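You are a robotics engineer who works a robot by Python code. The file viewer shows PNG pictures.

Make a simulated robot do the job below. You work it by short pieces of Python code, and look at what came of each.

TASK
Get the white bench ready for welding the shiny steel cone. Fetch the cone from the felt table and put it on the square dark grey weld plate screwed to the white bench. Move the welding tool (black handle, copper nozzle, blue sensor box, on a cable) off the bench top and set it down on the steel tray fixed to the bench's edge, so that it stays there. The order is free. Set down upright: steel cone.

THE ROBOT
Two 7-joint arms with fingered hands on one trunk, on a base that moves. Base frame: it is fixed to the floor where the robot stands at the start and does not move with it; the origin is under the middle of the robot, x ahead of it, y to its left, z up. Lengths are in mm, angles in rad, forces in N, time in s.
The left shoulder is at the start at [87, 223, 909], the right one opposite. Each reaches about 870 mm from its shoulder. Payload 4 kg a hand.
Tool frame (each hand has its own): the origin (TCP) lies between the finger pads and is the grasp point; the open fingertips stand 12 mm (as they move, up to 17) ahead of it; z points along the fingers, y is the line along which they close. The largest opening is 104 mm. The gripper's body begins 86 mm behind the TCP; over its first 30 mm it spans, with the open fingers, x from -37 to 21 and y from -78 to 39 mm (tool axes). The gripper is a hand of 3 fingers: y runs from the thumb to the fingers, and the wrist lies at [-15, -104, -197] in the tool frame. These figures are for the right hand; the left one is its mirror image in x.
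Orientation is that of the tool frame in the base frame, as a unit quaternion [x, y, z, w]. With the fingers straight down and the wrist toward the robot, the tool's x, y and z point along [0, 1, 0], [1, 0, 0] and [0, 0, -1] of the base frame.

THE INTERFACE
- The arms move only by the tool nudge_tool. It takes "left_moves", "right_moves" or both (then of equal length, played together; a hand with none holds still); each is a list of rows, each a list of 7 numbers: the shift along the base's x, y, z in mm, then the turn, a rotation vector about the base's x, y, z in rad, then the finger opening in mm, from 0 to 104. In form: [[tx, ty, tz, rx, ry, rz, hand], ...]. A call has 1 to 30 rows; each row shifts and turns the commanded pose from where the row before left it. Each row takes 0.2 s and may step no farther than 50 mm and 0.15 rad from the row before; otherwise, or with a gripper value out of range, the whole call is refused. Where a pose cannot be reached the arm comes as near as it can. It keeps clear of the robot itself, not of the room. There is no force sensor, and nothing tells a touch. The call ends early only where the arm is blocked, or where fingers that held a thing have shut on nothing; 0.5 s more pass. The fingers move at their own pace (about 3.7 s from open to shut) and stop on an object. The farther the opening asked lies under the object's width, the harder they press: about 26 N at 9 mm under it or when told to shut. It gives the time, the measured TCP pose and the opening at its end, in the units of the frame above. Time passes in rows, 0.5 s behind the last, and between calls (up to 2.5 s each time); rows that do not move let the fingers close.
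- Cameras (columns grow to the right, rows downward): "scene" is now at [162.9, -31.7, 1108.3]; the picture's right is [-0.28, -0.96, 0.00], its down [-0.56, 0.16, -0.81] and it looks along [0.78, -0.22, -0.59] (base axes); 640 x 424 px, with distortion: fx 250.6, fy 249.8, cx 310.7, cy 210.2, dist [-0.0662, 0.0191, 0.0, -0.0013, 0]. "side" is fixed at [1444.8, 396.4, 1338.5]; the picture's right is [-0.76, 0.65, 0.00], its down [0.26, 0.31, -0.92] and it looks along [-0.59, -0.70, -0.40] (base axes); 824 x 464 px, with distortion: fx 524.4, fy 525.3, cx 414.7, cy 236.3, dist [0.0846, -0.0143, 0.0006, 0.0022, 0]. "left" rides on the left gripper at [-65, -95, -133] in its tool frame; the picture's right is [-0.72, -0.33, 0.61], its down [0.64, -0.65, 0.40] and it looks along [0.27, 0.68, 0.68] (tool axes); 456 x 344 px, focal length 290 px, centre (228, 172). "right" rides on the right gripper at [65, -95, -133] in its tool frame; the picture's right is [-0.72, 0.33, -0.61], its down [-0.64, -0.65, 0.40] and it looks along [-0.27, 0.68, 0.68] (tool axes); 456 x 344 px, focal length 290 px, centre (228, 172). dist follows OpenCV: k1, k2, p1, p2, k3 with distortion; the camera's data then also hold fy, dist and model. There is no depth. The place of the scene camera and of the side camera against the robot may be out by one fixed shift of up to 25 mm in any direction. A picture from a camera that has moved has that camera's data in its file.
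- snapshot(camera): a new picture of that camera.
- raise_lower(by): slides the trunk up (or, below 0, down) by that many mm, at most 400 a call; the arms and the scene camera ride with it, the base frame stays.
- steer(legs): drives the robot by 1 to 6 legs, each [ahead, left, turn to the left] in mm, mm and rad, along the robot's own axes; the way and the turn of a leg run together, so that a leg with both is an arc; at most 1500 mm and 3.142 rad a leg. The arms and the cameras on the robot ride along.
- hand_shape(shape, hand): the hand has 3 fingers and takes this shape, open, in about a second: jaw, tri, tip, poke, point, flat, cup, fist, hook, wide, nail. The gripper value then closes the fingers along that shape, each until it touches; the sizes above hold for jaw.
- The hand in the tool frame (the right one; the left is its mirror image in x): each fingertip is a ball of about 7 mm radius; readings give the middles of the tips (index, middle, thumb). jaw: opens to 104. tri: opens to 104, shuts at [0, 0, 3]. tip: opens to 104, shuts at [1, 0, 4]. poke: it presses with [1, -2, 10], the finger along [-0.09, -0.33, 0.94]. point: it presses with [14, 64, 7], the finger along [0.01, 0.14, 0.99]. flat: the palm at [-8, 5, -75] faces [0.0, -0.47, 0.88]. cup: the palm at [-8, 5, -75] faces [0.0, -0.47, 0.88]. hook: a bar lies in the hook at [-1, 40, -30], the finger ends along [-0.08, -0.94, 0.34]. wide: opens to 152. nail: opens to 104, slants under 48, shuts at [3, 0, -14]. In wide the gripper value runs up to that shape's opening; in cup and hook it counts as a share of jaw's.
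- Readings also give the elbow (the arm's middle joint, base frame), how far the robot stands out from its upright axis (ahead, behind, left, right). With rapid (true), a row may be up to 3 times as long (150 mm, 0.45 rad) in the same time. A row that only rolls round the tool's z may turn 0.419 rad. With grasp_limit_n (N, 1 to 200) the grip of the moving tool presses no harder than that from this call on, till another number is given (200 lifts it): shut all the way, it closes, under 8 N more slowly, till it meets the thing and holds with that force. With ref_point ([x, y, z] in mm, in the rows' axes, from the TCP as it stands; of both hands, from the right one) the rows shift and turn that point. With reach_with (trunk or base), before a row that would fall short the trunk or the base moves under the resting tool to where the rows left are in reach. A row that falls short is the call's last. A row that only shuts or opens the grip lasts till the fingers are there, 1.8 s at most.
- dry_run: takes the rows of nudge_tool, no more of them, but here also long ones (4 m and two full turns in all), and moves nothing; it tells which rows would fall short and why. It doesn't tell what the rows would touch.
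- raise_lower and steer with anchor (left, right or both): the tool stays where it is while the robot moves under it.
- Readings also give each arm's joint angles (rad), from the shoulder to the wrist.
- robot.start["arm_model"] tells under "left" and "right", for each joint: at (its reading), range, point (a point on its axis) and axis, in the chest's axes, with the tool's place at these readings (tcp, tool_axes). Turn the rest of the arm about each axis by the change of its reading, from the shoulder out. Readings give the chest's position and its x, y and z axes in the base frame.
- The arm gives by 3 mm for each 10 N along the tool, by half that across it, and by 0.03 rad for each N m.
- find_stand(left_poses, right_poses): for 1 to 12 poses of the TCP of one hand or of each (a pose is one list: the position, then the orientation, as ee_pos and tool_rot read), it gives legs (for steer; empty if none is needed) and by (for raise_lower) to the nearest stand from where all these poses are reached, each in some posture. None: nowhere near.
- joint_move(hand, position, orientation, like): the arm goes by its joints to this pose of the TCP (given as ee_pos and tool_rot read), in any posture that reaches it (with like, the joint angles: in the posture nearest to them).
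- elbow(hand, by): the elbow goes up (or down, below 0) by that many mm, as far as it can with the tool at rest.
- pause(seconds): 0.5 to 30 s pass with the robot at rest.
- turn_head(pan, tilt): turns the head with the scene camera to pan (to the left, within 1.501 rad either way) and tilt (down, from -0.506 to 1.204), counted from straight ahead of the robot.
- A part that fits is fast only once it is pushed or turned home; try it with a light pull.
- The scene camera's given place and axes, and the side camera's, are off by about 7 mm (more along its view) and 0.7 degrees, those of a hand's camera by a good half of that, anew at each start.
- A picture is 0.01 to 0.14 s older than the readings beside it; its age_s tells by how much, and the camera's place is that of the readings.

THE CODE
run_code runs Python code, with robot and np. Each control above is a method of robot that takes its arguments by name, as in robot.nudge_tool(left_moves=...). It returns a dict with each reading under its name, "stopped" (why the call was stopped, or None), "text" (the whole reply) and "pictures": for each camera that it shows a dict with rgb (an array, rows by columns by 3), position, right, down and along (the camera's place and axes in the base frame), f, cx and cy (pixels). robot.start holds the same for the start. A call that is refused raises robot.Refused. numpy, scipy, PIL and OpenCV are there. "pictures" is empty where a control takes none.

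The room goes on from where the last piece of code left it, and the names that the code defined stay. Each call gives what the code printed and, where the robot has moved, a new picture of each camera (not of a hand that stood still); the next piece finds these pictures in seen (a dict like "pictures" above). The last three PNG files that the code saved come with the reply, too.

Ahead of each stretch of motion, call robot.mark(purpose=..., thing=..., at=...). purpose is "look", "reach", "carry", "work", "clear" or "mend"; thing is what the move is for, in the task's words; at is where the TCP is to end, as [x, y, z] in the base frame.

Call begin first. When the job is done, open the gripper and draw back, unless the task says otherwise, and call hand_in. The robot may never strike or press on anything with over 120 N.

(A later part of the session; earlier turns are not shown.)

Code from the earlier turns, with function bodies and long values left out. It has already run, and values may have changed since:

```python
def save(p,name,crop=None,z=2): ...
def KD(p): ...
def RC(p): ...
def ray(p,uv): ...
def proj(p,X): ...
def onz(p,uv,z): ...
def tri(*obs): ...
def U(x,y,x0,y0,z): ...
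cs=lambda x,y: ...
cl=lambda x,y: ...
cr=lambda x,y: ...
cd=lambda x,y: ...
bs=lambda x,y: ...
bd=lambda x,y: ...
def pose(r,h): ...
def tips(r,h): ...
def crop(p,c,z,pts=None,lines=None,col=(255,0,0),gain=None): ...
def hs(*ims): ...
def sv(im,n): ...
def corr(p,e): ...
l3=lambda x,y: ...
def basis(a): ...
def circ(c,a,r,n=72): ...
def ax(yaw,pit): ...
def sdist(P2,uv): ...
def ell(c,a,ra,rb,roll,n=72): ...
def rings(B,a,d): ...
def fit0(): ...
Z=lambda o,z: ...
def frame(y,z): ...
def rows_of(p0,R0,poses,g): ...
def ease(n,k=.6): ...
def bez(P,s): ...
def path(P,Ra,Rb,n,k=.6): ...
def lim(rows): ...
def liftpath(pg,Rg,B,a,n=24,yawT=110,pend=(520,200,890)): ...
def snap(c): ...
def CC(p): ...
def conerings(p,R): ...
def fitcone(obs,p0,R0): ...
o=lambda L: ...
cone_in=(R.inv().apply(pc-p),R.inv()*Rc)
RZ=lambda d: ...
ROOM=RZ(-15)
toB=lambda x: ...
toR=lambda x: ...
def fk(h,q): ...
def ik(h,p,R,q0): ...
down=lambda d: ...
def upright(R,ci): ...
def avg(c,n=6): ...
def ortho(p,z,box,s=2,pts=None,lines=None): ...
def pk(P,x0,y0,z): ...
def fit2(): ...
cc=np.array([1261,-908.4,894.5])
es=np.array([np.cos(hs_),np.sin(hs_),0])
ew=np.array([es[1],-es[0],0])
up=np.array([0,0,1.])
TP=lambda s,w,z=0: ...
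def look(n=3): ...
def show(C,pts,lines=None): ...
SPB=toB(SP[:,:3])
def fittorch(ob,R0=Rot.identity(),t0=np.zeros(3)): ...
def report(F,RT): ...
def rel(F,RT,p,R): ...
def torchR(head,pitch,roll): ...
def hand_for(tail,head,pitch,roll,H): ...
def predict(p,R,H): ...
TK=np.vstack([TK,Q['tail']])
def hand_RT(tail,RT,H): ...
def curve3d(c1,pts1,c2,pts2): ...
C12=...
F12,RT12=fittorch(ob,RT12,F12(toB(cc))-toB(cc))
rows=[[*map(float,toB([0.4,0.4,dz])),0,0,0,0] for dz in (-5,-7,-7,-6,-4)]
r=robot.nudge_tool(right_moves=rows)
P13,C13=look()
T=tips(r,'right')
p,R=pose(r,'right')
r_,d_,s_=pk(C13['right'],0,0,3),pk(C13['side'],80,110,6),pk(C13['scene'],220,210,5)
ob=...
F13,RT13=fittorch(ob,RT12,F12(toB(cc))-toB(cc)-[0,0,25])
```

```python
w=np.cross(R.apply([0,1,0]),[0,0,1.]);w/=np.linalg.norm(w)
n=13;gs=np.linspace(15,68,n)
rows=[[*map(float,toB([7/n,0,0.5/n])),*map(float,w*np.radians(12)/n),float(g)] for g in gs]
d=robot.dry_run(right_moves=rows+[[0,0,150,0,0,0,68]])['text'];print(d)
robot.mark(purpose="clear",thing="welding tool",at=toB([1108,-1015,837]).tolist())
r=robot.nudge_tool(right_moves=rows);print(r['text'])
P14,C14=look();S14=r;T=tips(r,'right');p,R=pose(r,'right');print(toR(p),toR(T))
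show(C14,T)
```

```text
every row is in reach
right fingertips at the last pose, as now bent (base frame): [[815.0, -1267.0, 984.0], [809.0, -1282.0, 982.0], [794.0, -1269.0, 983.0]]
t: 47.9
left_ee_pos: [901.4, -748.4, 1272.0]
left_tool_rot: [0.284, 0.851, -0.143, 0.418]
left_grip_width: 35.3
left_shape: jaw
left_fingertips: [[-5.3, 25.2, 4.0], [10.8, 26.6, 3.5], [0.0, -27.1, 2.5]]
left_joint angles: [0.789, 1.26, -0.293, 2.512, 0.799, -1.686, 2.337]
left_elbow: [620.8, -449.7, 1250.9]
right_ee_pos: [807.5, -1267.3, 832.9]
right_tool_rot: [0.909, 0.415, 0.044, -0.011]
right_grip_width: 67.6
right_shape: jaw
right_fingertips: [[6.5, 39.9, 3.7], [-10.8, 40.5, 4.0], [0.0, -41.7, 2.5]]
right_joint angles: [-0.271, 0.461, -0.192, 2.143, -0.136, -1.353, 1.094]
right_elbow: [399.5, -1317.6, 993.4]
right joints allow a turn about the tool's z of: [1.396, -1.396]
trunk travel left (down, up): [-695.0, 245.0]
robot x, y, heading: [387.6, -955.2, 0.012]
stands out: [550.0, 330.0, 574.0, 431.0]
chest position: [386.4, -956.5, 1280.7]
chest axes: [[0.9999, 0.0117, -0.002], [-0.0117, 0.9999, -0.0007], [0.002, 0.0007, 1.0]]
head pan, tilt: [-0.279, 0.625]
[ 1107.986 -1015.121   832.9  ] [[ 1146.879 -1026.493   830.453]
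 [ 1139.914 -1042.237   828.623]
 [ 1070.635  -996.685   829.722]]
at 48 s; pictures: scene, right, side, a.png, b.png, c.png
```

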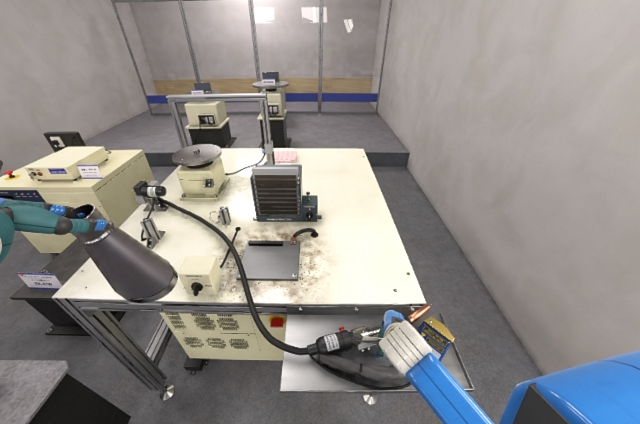

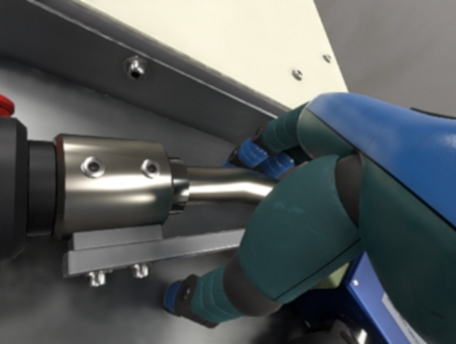

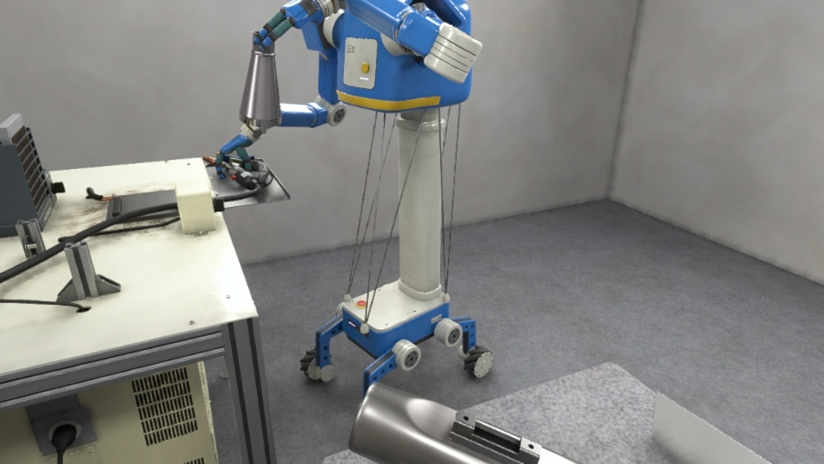

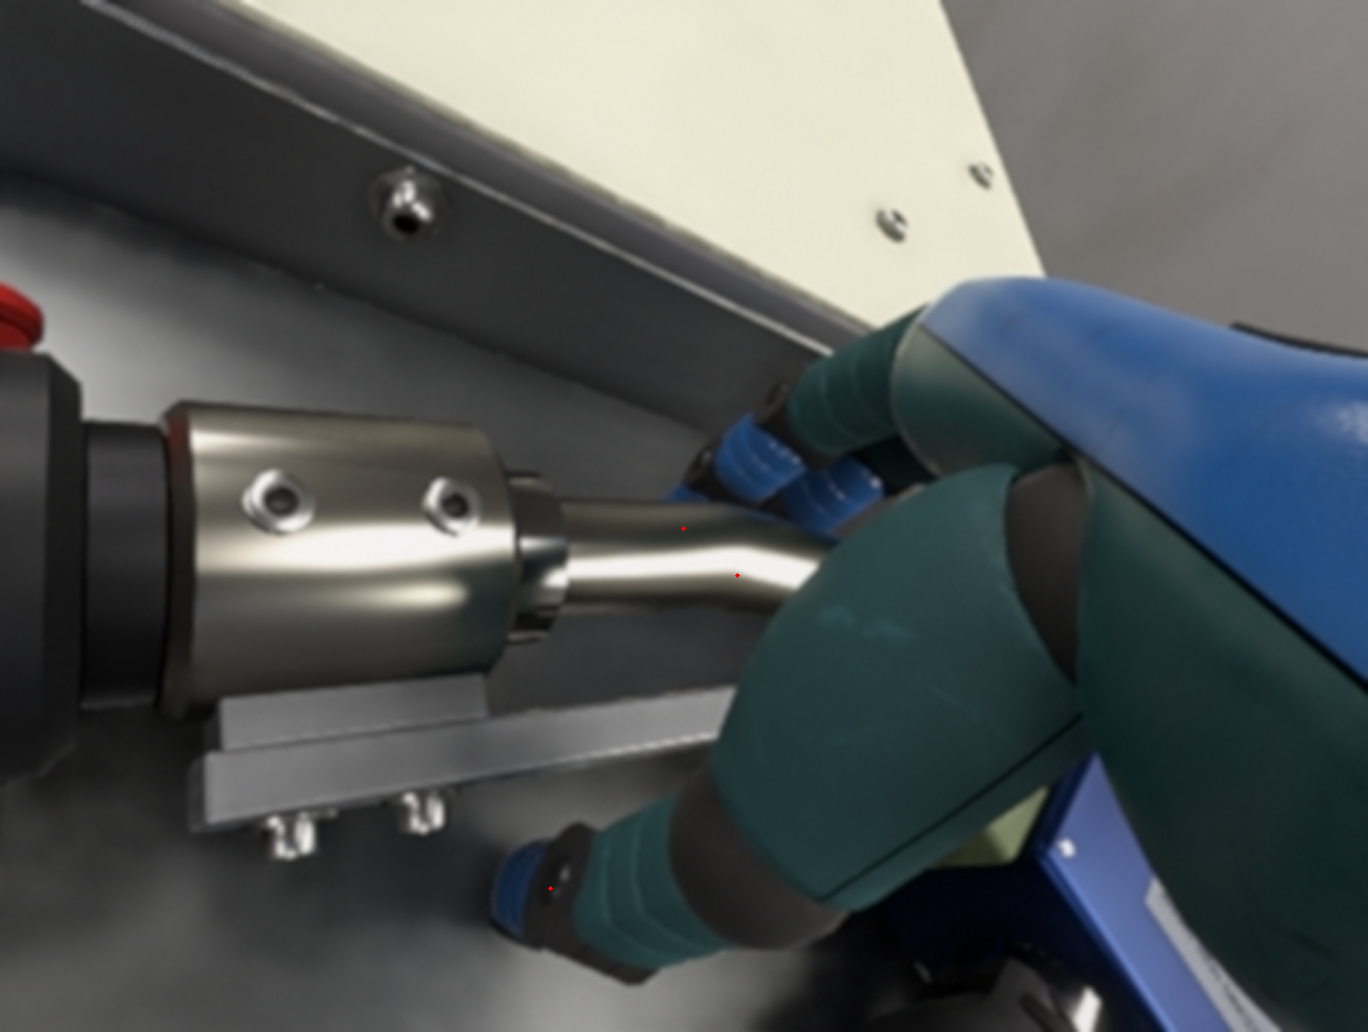

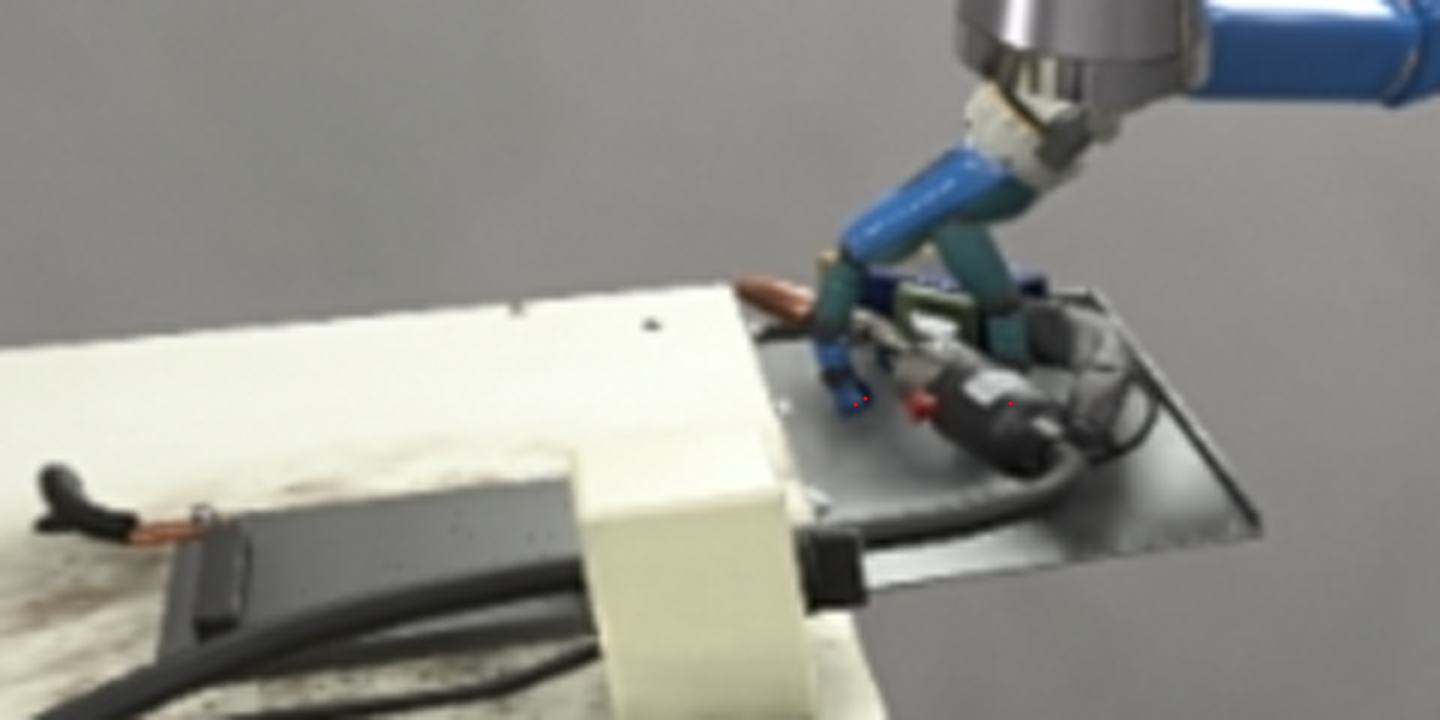

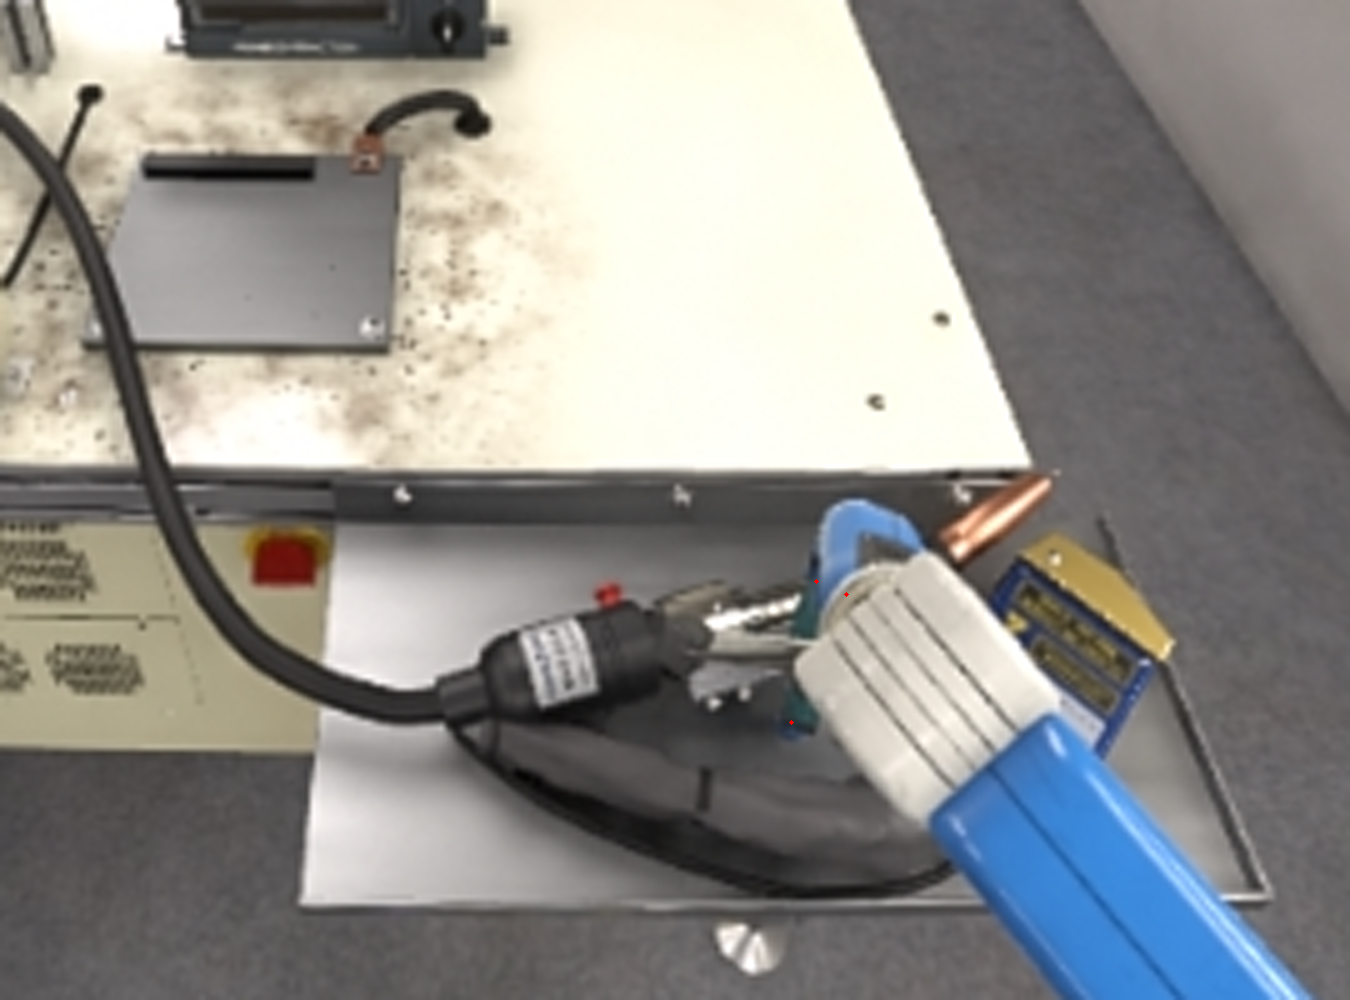

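```python
r_,d_,s_=pk(C14['right'],0,0,3),pk(C14['side'],80,110,6),pk(C14['scene'],220,210,5)
ob=[('cs1',r_(280,499),1.5),('cs2',r_(453,504),1.5),('brRO',r_(205,820),1.5),('b1',r_(290,842),2.5),('b2',r_(422,818),2.5),
('noz',d_(741,289),.7),('btn',d_(914,404),.7),('noz',s_(1046,482),.7),('btn',s_(607,589),.7),('tail',s_(439,701),1)]
F14,RT14=fittorch(ob,RT13,F13(toB(cc))-toB(cc)-[0,0,15]);report(F14,RT14);print(toR(F14(SPB)).round().tolist())
print('tips in torch',(toR(RT14.inv().apply(T-F14(toB(cc))))@np.c_[es,ew,up]).round(1),'grip pt',toR(F14(toB(TP(50,0)))))
pl,Rl=pose(r,'left');g=conerings(pl+Rl.apply(cone_in[0]),Rl*cone_in[1]);TLn=tips(r,'left')
sv(hs(crop(C14['left'],(140,140,320,344),4,TLn,g),crop(C14['side'],(220,10,320,140),6,TLn,g)),'a.png')
sv(hs(crop(C14['left'],(140,140,320,344),4),crop(C14['side'],(220,10,320,140),6)),'b.png')
sv(hs(crop(C14['scene'],(60,195,190,310),6),crop(C14['scene'],(60,195,190,310),6,TLn,g)),'c.png')
```

```text
[ 0.   0.5  1.2 -0.2 -0.4  0.1  0.2 -1.8  0.4 -1.   2.2 -0.5  1.1  0.8 -1.8  0.4 -0.7  0.2 -0.7  0.5]
heading -75.5 pitch 1.5 roll -8.3
low [845. 844. 832. 832. 833. 839. 851. 857. 863. 853. 829. 822. 822. 827. 832. 832. 835. 841. 838. 836. 836. 837. 840. 844. 848. 831. 873. 820. 863. 829. 871.
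 838. 881.]
[  984. -1197.   820.] [1186. -806.  883.]
[[1071.0, -815.0, 854.0], [1075.0, -833.0, 854.0], [1081.0, -854.0, 855.0], [1088.0, -881.0, 855.0], [1095.0, -910.0, 856.0], [1105.0, -949.0, 857.0], [1120.0, -1007.0, 859.0], [1126.0, -905.0, 861.0], [1182.0, -1156.0, 867.0], [1145.0, -1091.0, 863.0], [1038.0, -1076.0, 846.0], [1021.0, -1046.0, 843.0], [1015.0, -1013.0, 843.0], [1018.0, -976.0, 844.0], [1030.0, -945.0, 846.0], [1043.0, -907.0, 848.0], [1053.0, -869.0, 850.0], [1057.0, -842.0, 851.0], [1009.0, -1066.0, 841.0], [994.0, -1035.0, 839.0], [987.0, -996.0, 839.0], [991.0, -950.0, 840.0], [1004.0, -904.0, 843.0], [1028.0, -860.0, 847.0], [1051.0, -824.0, 851.0], [1091.0, -1064.0, 832.0], [1085.0, -1065.0, 874.0], [1025.0, -1121.0, 821.0], [1018.0, -1122.0, 864.0], [1089.0, -1195.0, 830.0], [1083.0, -1196.0, 872.0], [1148.0, -1153.0, 839.0], [1142.0, -1153.0, 882.0]]
tips in torch [[ 84.8 -16.4 -31.4]
 [ 98.3  -5.5 -32. ]
 [ 36.9  49.2 -21.3]] grip pt [1117.849 -997.295  858.292]
at 48 s; pictures: a.png, b.png, c.png
```

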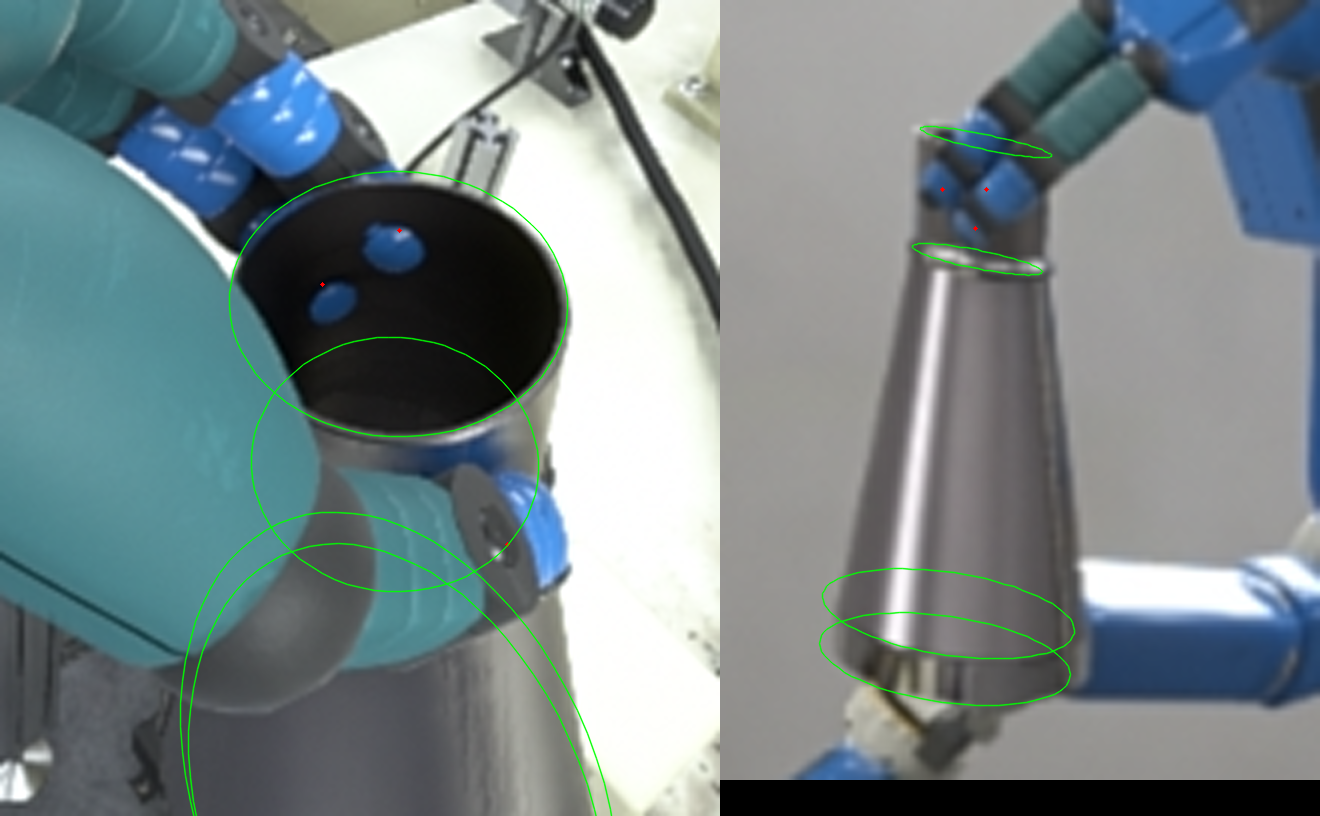

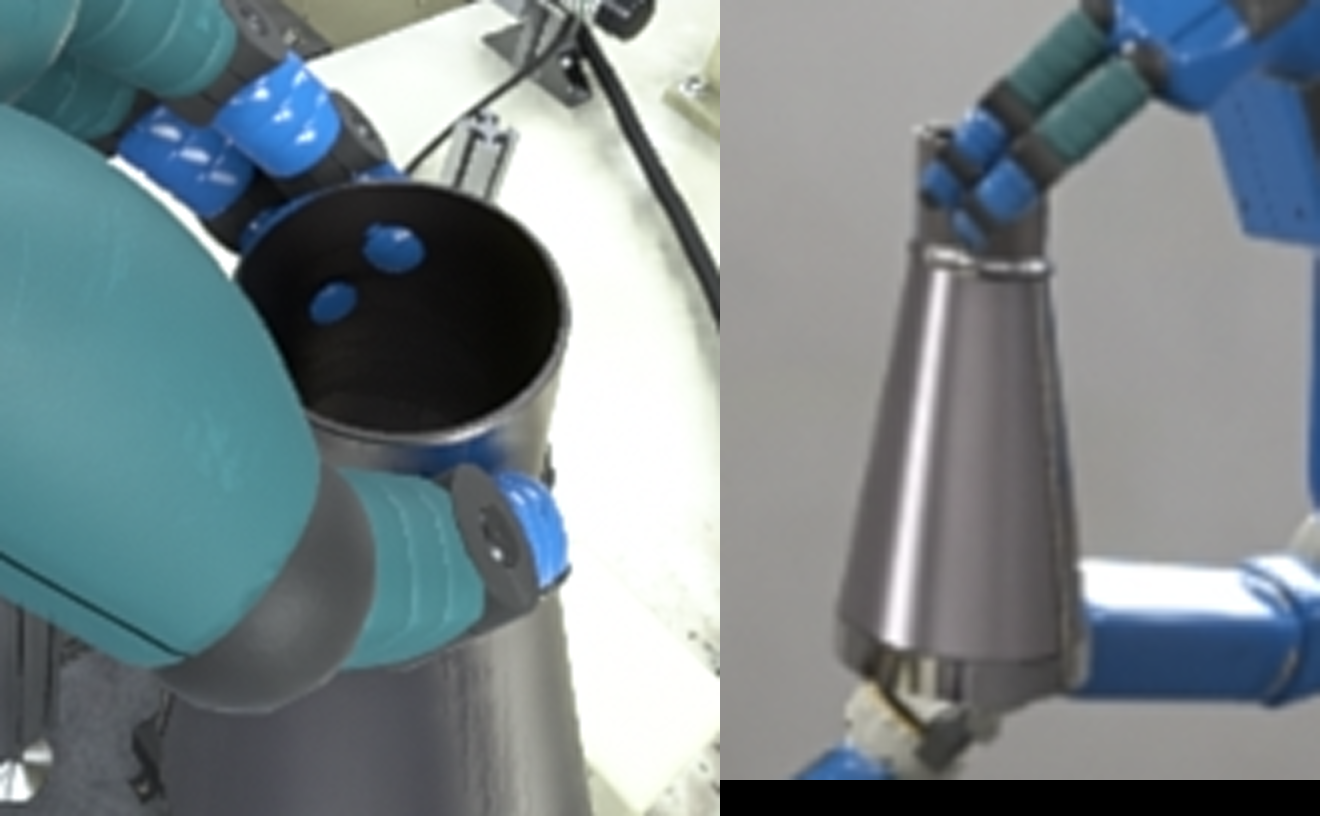

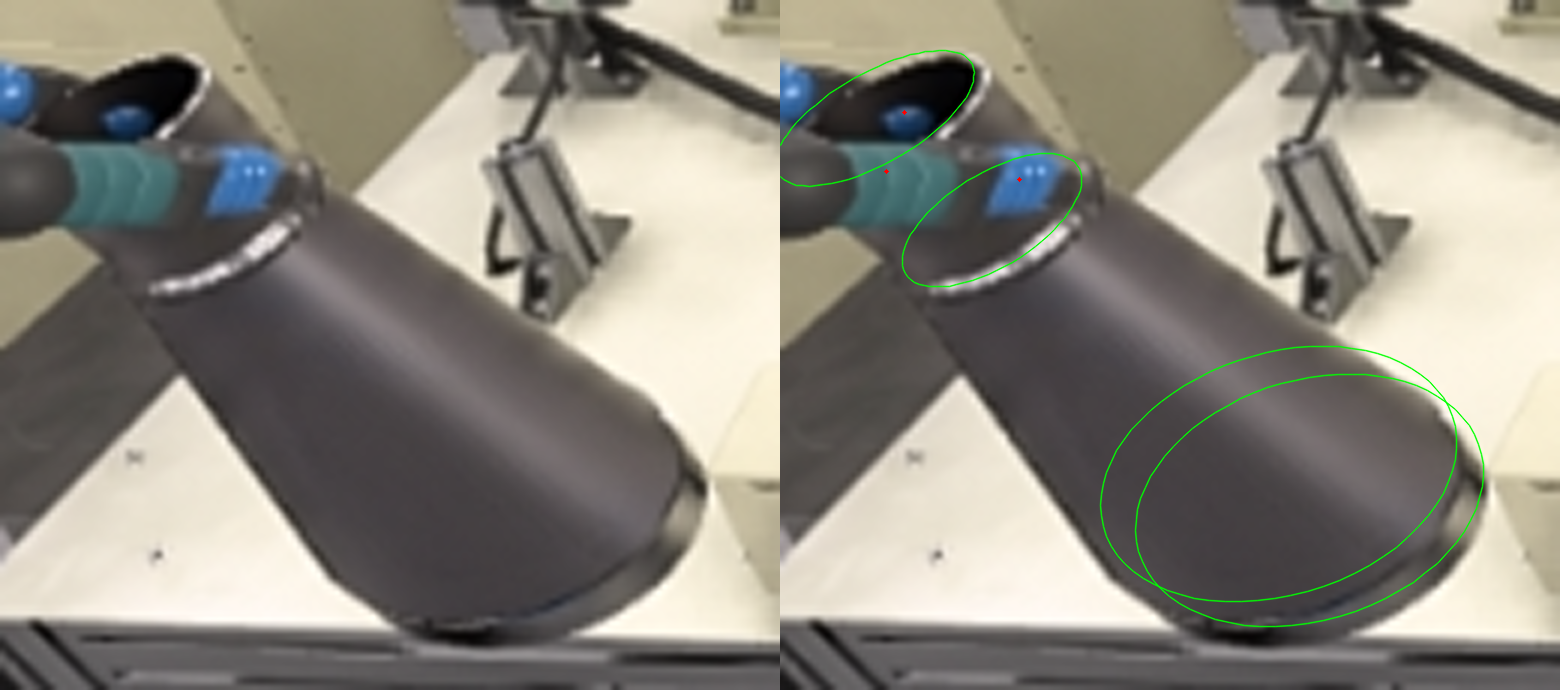

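```python
pe=p+toB([25,-45,165])
ps=path([p,p+toB([6,0,40]),p+toB([0,0,130]),pe],R,R,8,.8)
rows=rows_of(p,R,ps,74);print(lim(rows),[toR(q-p).round().tolist() for q,_ in ps])
d=robot.dry_run(right_moves=rows)['text'];print(d)
if d.startswith('every row'):
    robot.mark(purpose="clear",thing="welding tool",at=pe.tolist())
    r=robot.nudge_tool(right_moves=rows);print(r['text'])
    P15,C15=look(5);S15=r
    show(C15,F14(TK))
```

```text
(8, np.float64(33.3), np.float64(0.0)) [[1.0, -0.0, 8.0], [2.0, -0.0, 25.0], [4.0, -2.0, 52.0], [5.0, -6.0, 84.0], [9.0, -14.0, 116.0], [14.0, -25.0, 142.0], [21.0, -37.0, 158.0], [25.0, -45.0, 165.0]]
every row is in reach
right fingertips at the last pose, as now bent (base frame): [[854.0, -1339.0, 995.0], [844.0, -1352.0, 993.0], [789.0, -1289.0, 994.0]]
t: 50.0
left_ee_pos: [901.6, -748.9, 1271.9]
left_tool_rot: [0.284, 0.851, -0.143, 0.418]
left_grip_width: 35.3
left_shape: jaw
left_fingertips: [[-5.3, 25.2, 4.0], [10.8, 26.6, 3.5], [0.0, -27.1, 2.5]]
left_joint angles: [0.787, 1.26, -0.293, 2.512, 0.798, -1.686, 2.337]
left_elbow: [617.0, -451.8, 1250.7]
right_ee_pos: [820.4, -1316.5, 997.8]
right_tool_rot: [0.909, 0.415, 0.044, -0.012]
right_grip_width: 73.9
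right_shape: jaw
right_fingertips: [[7.3, 43.8, 4.4], [-11.0, 43.8, 3.2], [0.5, -44.2, 2.8]]
right_joint angles: [-0.079, 0.583, 0.133, 2.395, 0.208, -1.792, 0.913]
right_elbow: [464.5, -1359.8, 1012.4]
right joints allow a turn about the tool's z of: [0.349, -4.363]
trunk travel left (down, up): [-695.0, 245.0]
robot x, y, heading: [387.6, -955.2, 0.012]
stands out: [550.0, 330.0, 574.0, 479.0]
chest position: [386.8, -957.0, 1281.1]
chest axes: [[0.9999, 0.0117, -0.0024], [-0.0117, 0.9999, -0.0003], [0.0024, 0.0003, 1.0]]
head pan, tilt: [-0.279, 0.625]
at 50 s; pictures: scene, right, side, a.png, b.png, c.png
```

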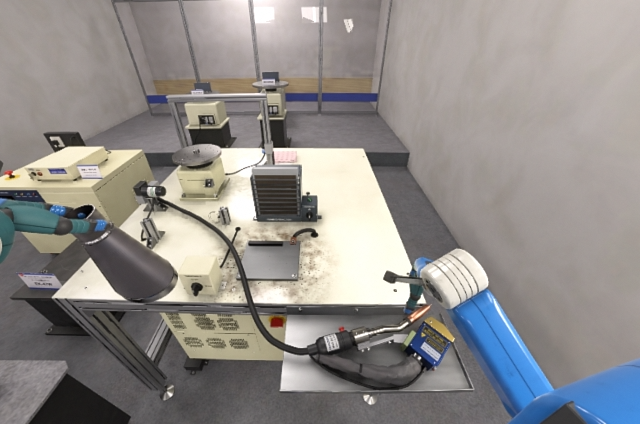

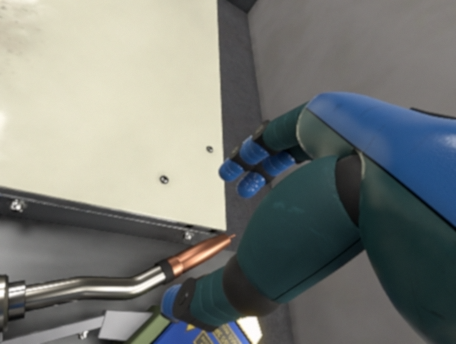

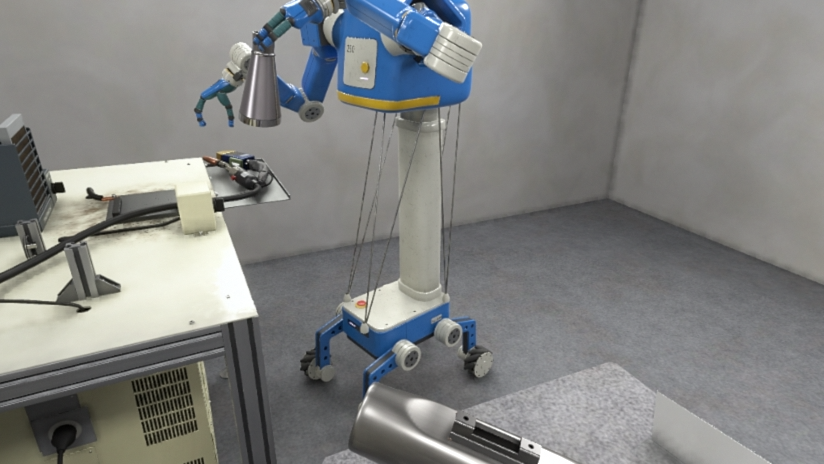

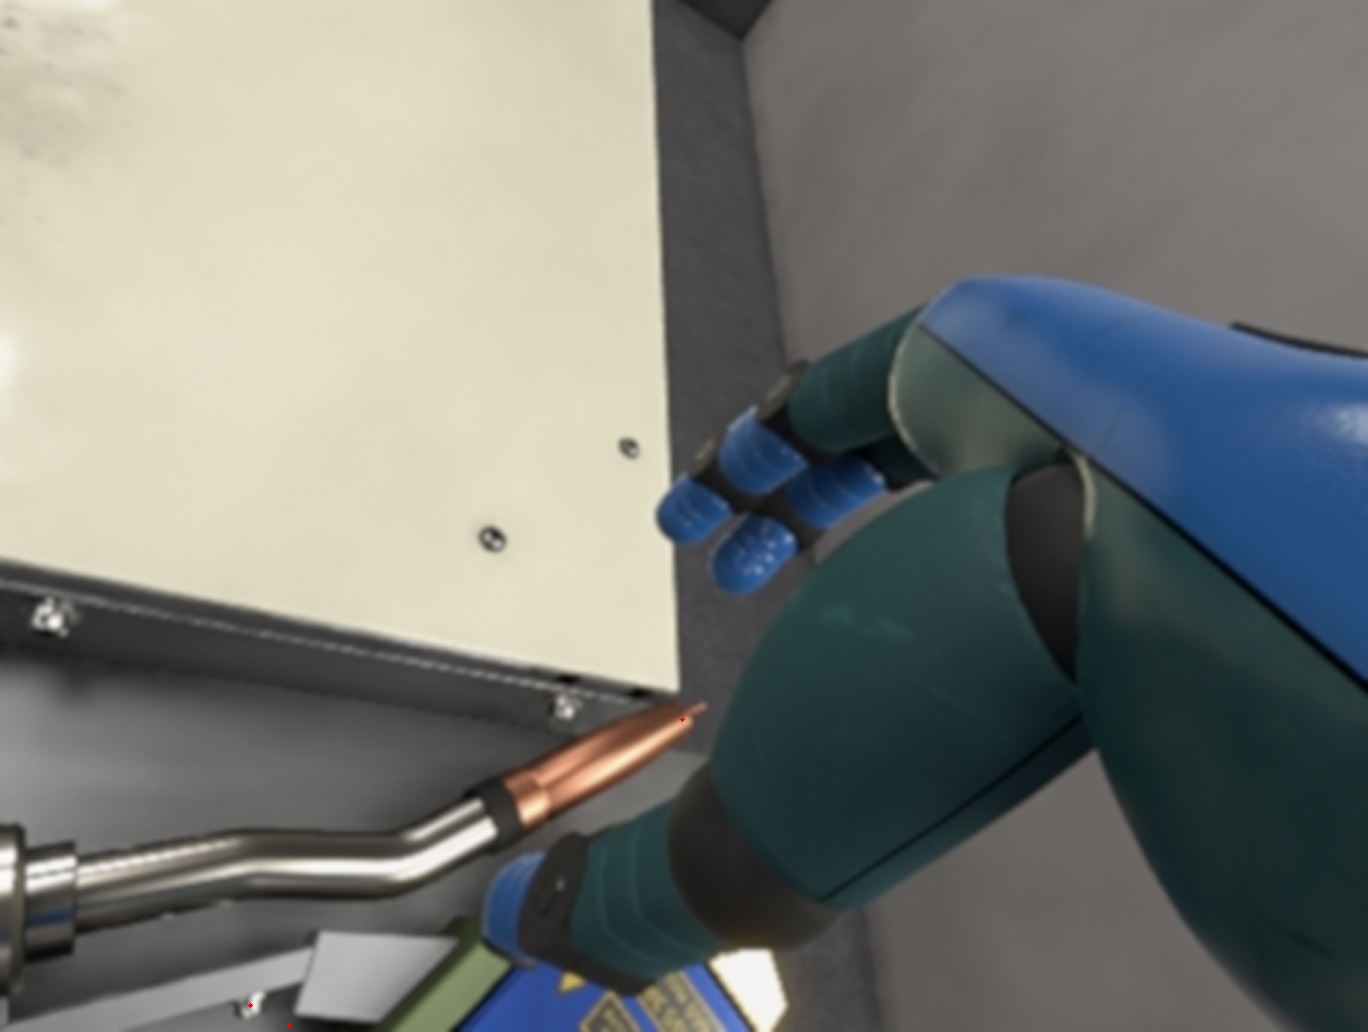

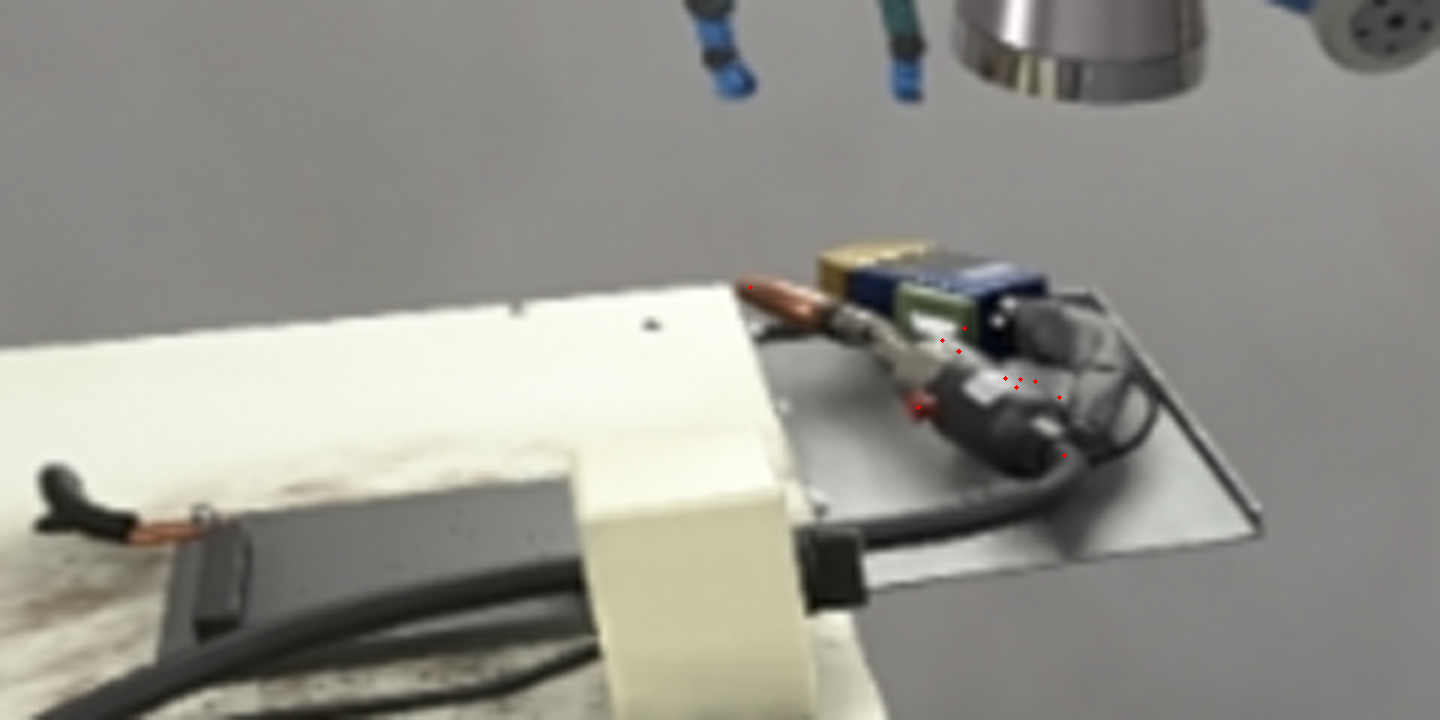

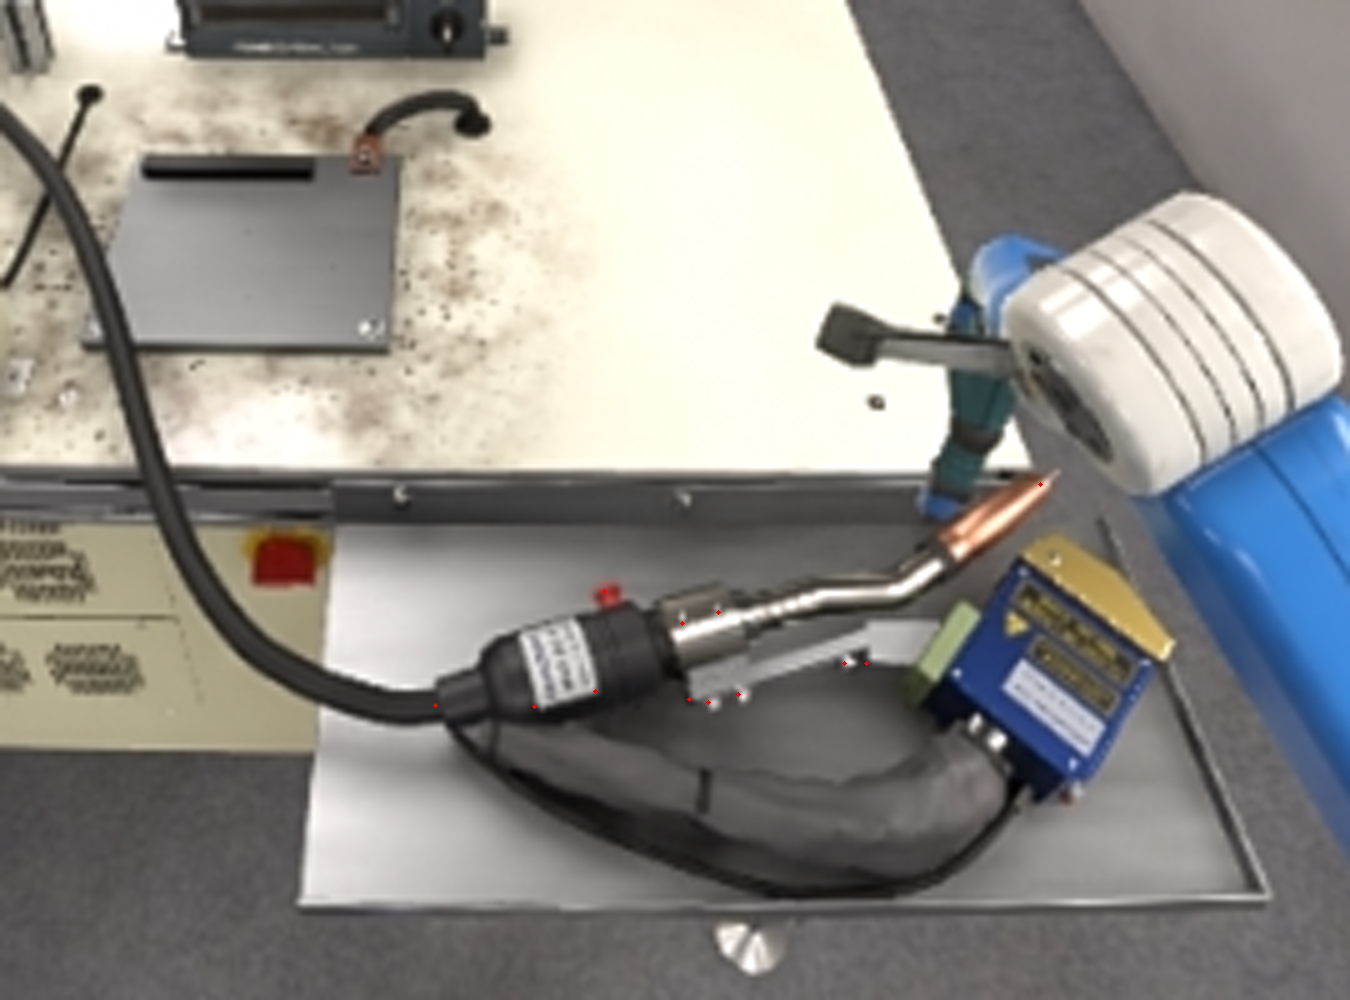

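```python
sv(crop(C15['right'],(165,205,255,285),14,gain=.7),'a.png')
sv(crop(C15['side'],(190,145,240,185),24,gain=.8),'b.png')
sv(crop(C15['scene'],(400,292,450,330),24,gain=.7),'c.png')
```

```text
at 50 s; pictures: a.png, b.png, c.png
```

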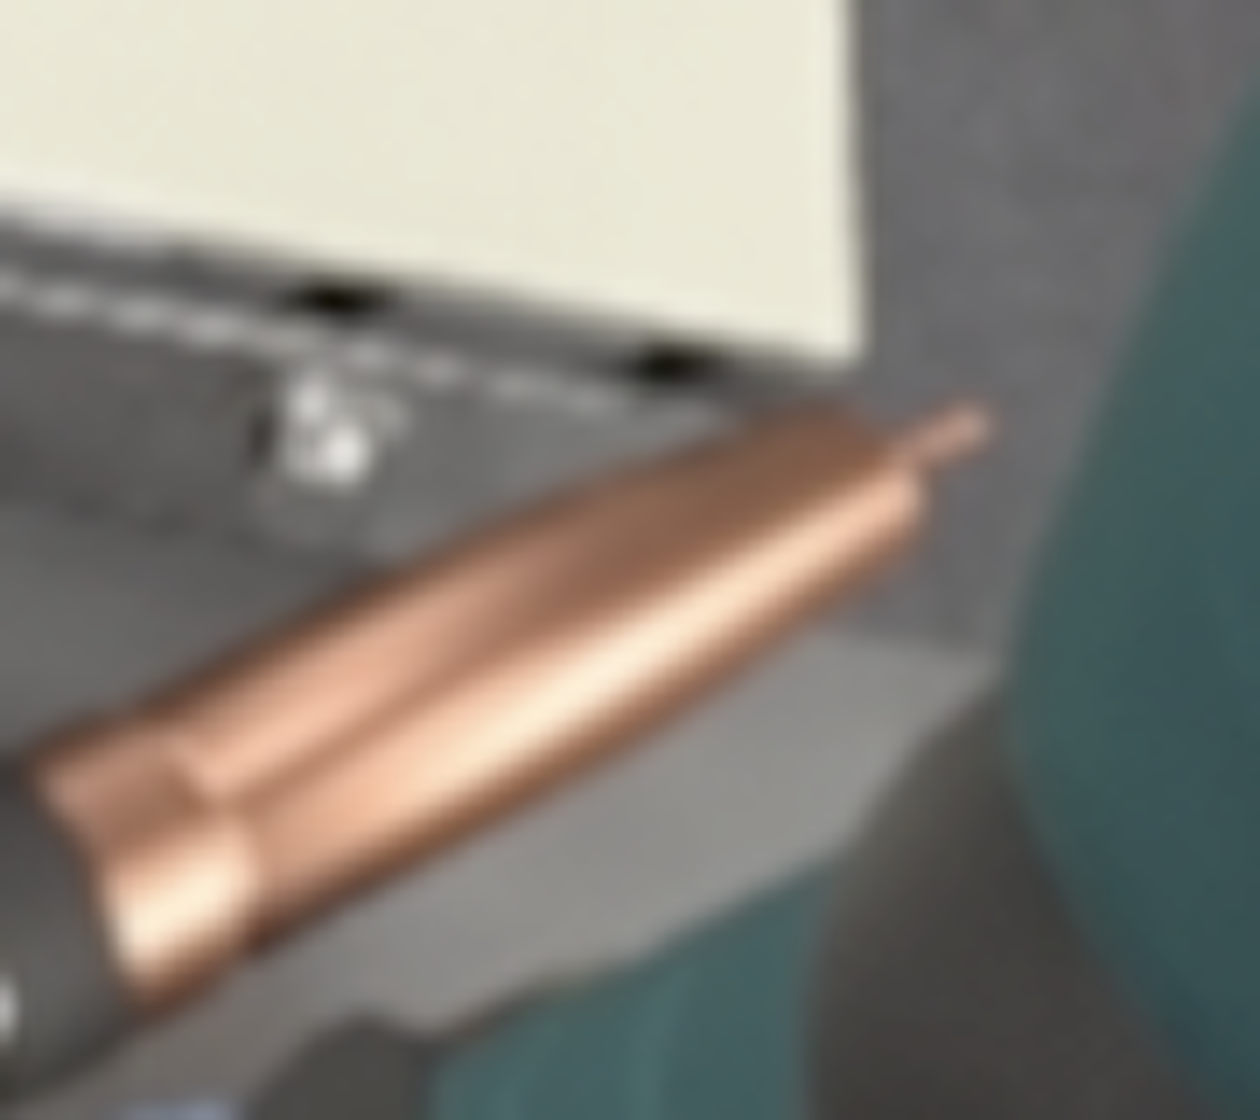

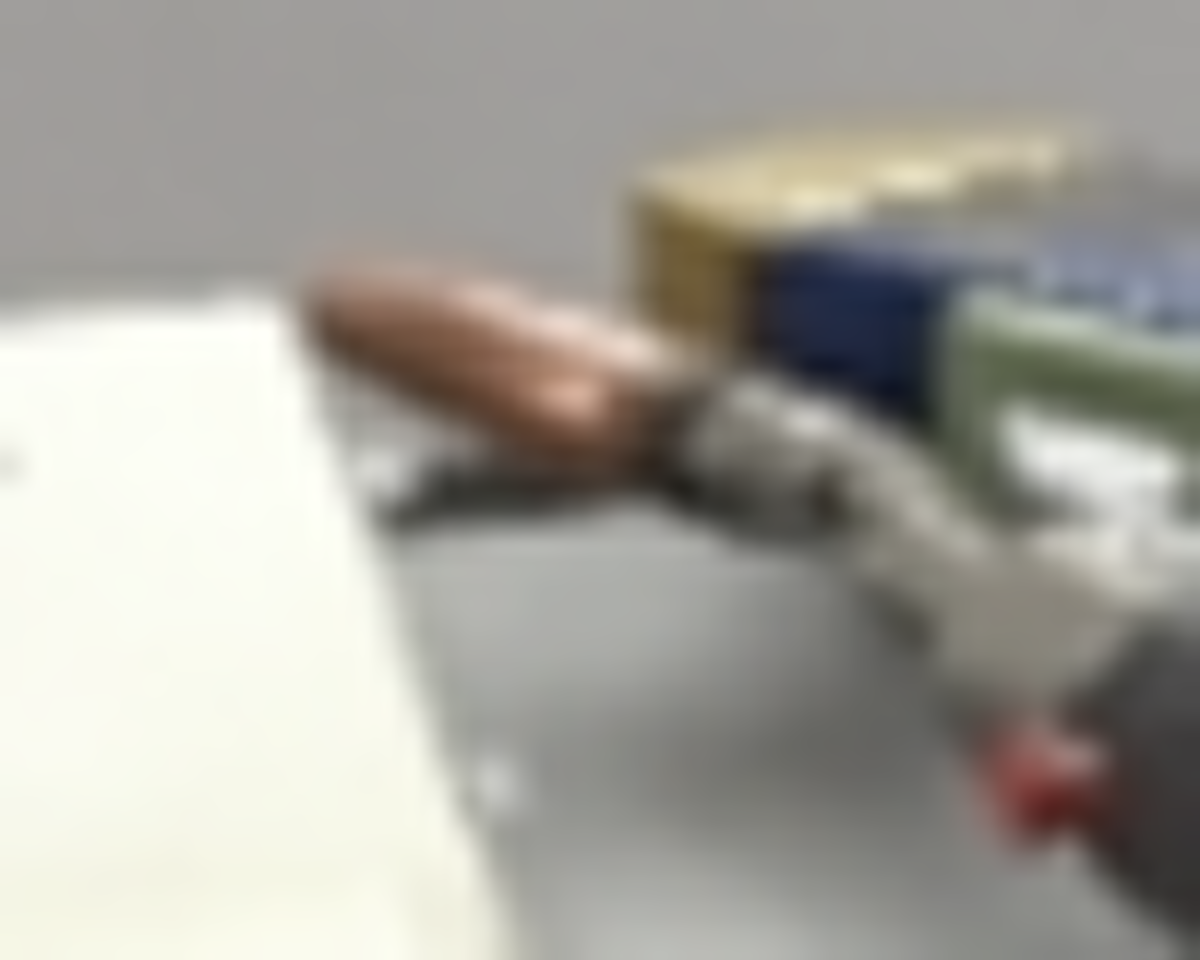

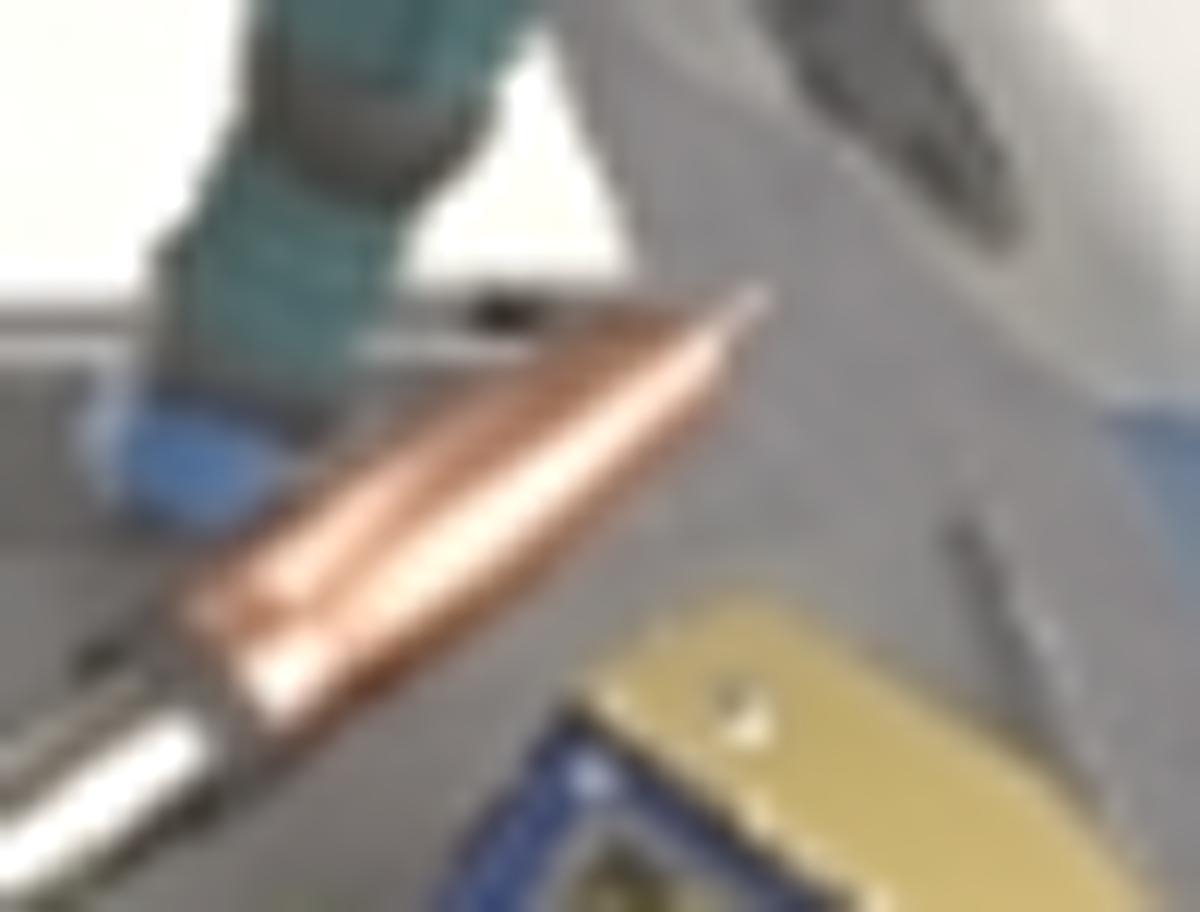

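```python
r_,d_,s_=pk(C15['right'],165,205,14),pk(C15['side'],190,145,24),pk(C15['scene'],400,292,24)
for n,ob in {'corner':[r_(864,365),d_(285,293),s_(645,285)],'tip':[r_(895,458),d_(345,298),s_(708,338)],'wire':[r_(988,415),s_(768,288)],'rear':[r_(85,885),d_(640,405),s_(225,675)]}.items():
    X,e=tri(*ob);print(n,toR(X),e)
for uv in [(100,305),(440,368),(700,410)]:
    o_,dd=ray(*r_(*uv));o_,dd=toR(o_),toR(dd);print('flange top',o_+dd*(1189-o_[0])/dd[0])
print(np.linalg.norm(C15['right']['position']-toB([1184,-1156,867]))/289.5/14)
sv(ortho(C15['scene'],850,(950,1230,-1240,-720),2.5),'a.png')
```

```text
corner [ 1190.669 -1154.203   870.839] [0.8, 1.0, 1.1]
tip [ 1183.775 -1159.137   868.639] [1.6, 0.4, 1.4]
wire [ 1192.881 -1172.503   862.867] [1.1, 1.1]
rear [ 1147.492 -1091.958   864.173] [3.0, 5.2, 2.4]
flange top [ 1189.    -1091.009   859.349]
flange top [ 1189.    -1120.413   859.016]
flange top [ 1189.    -1144.103   859.988]
0.0840773205907139
at 50 s; pictures: a.png
```

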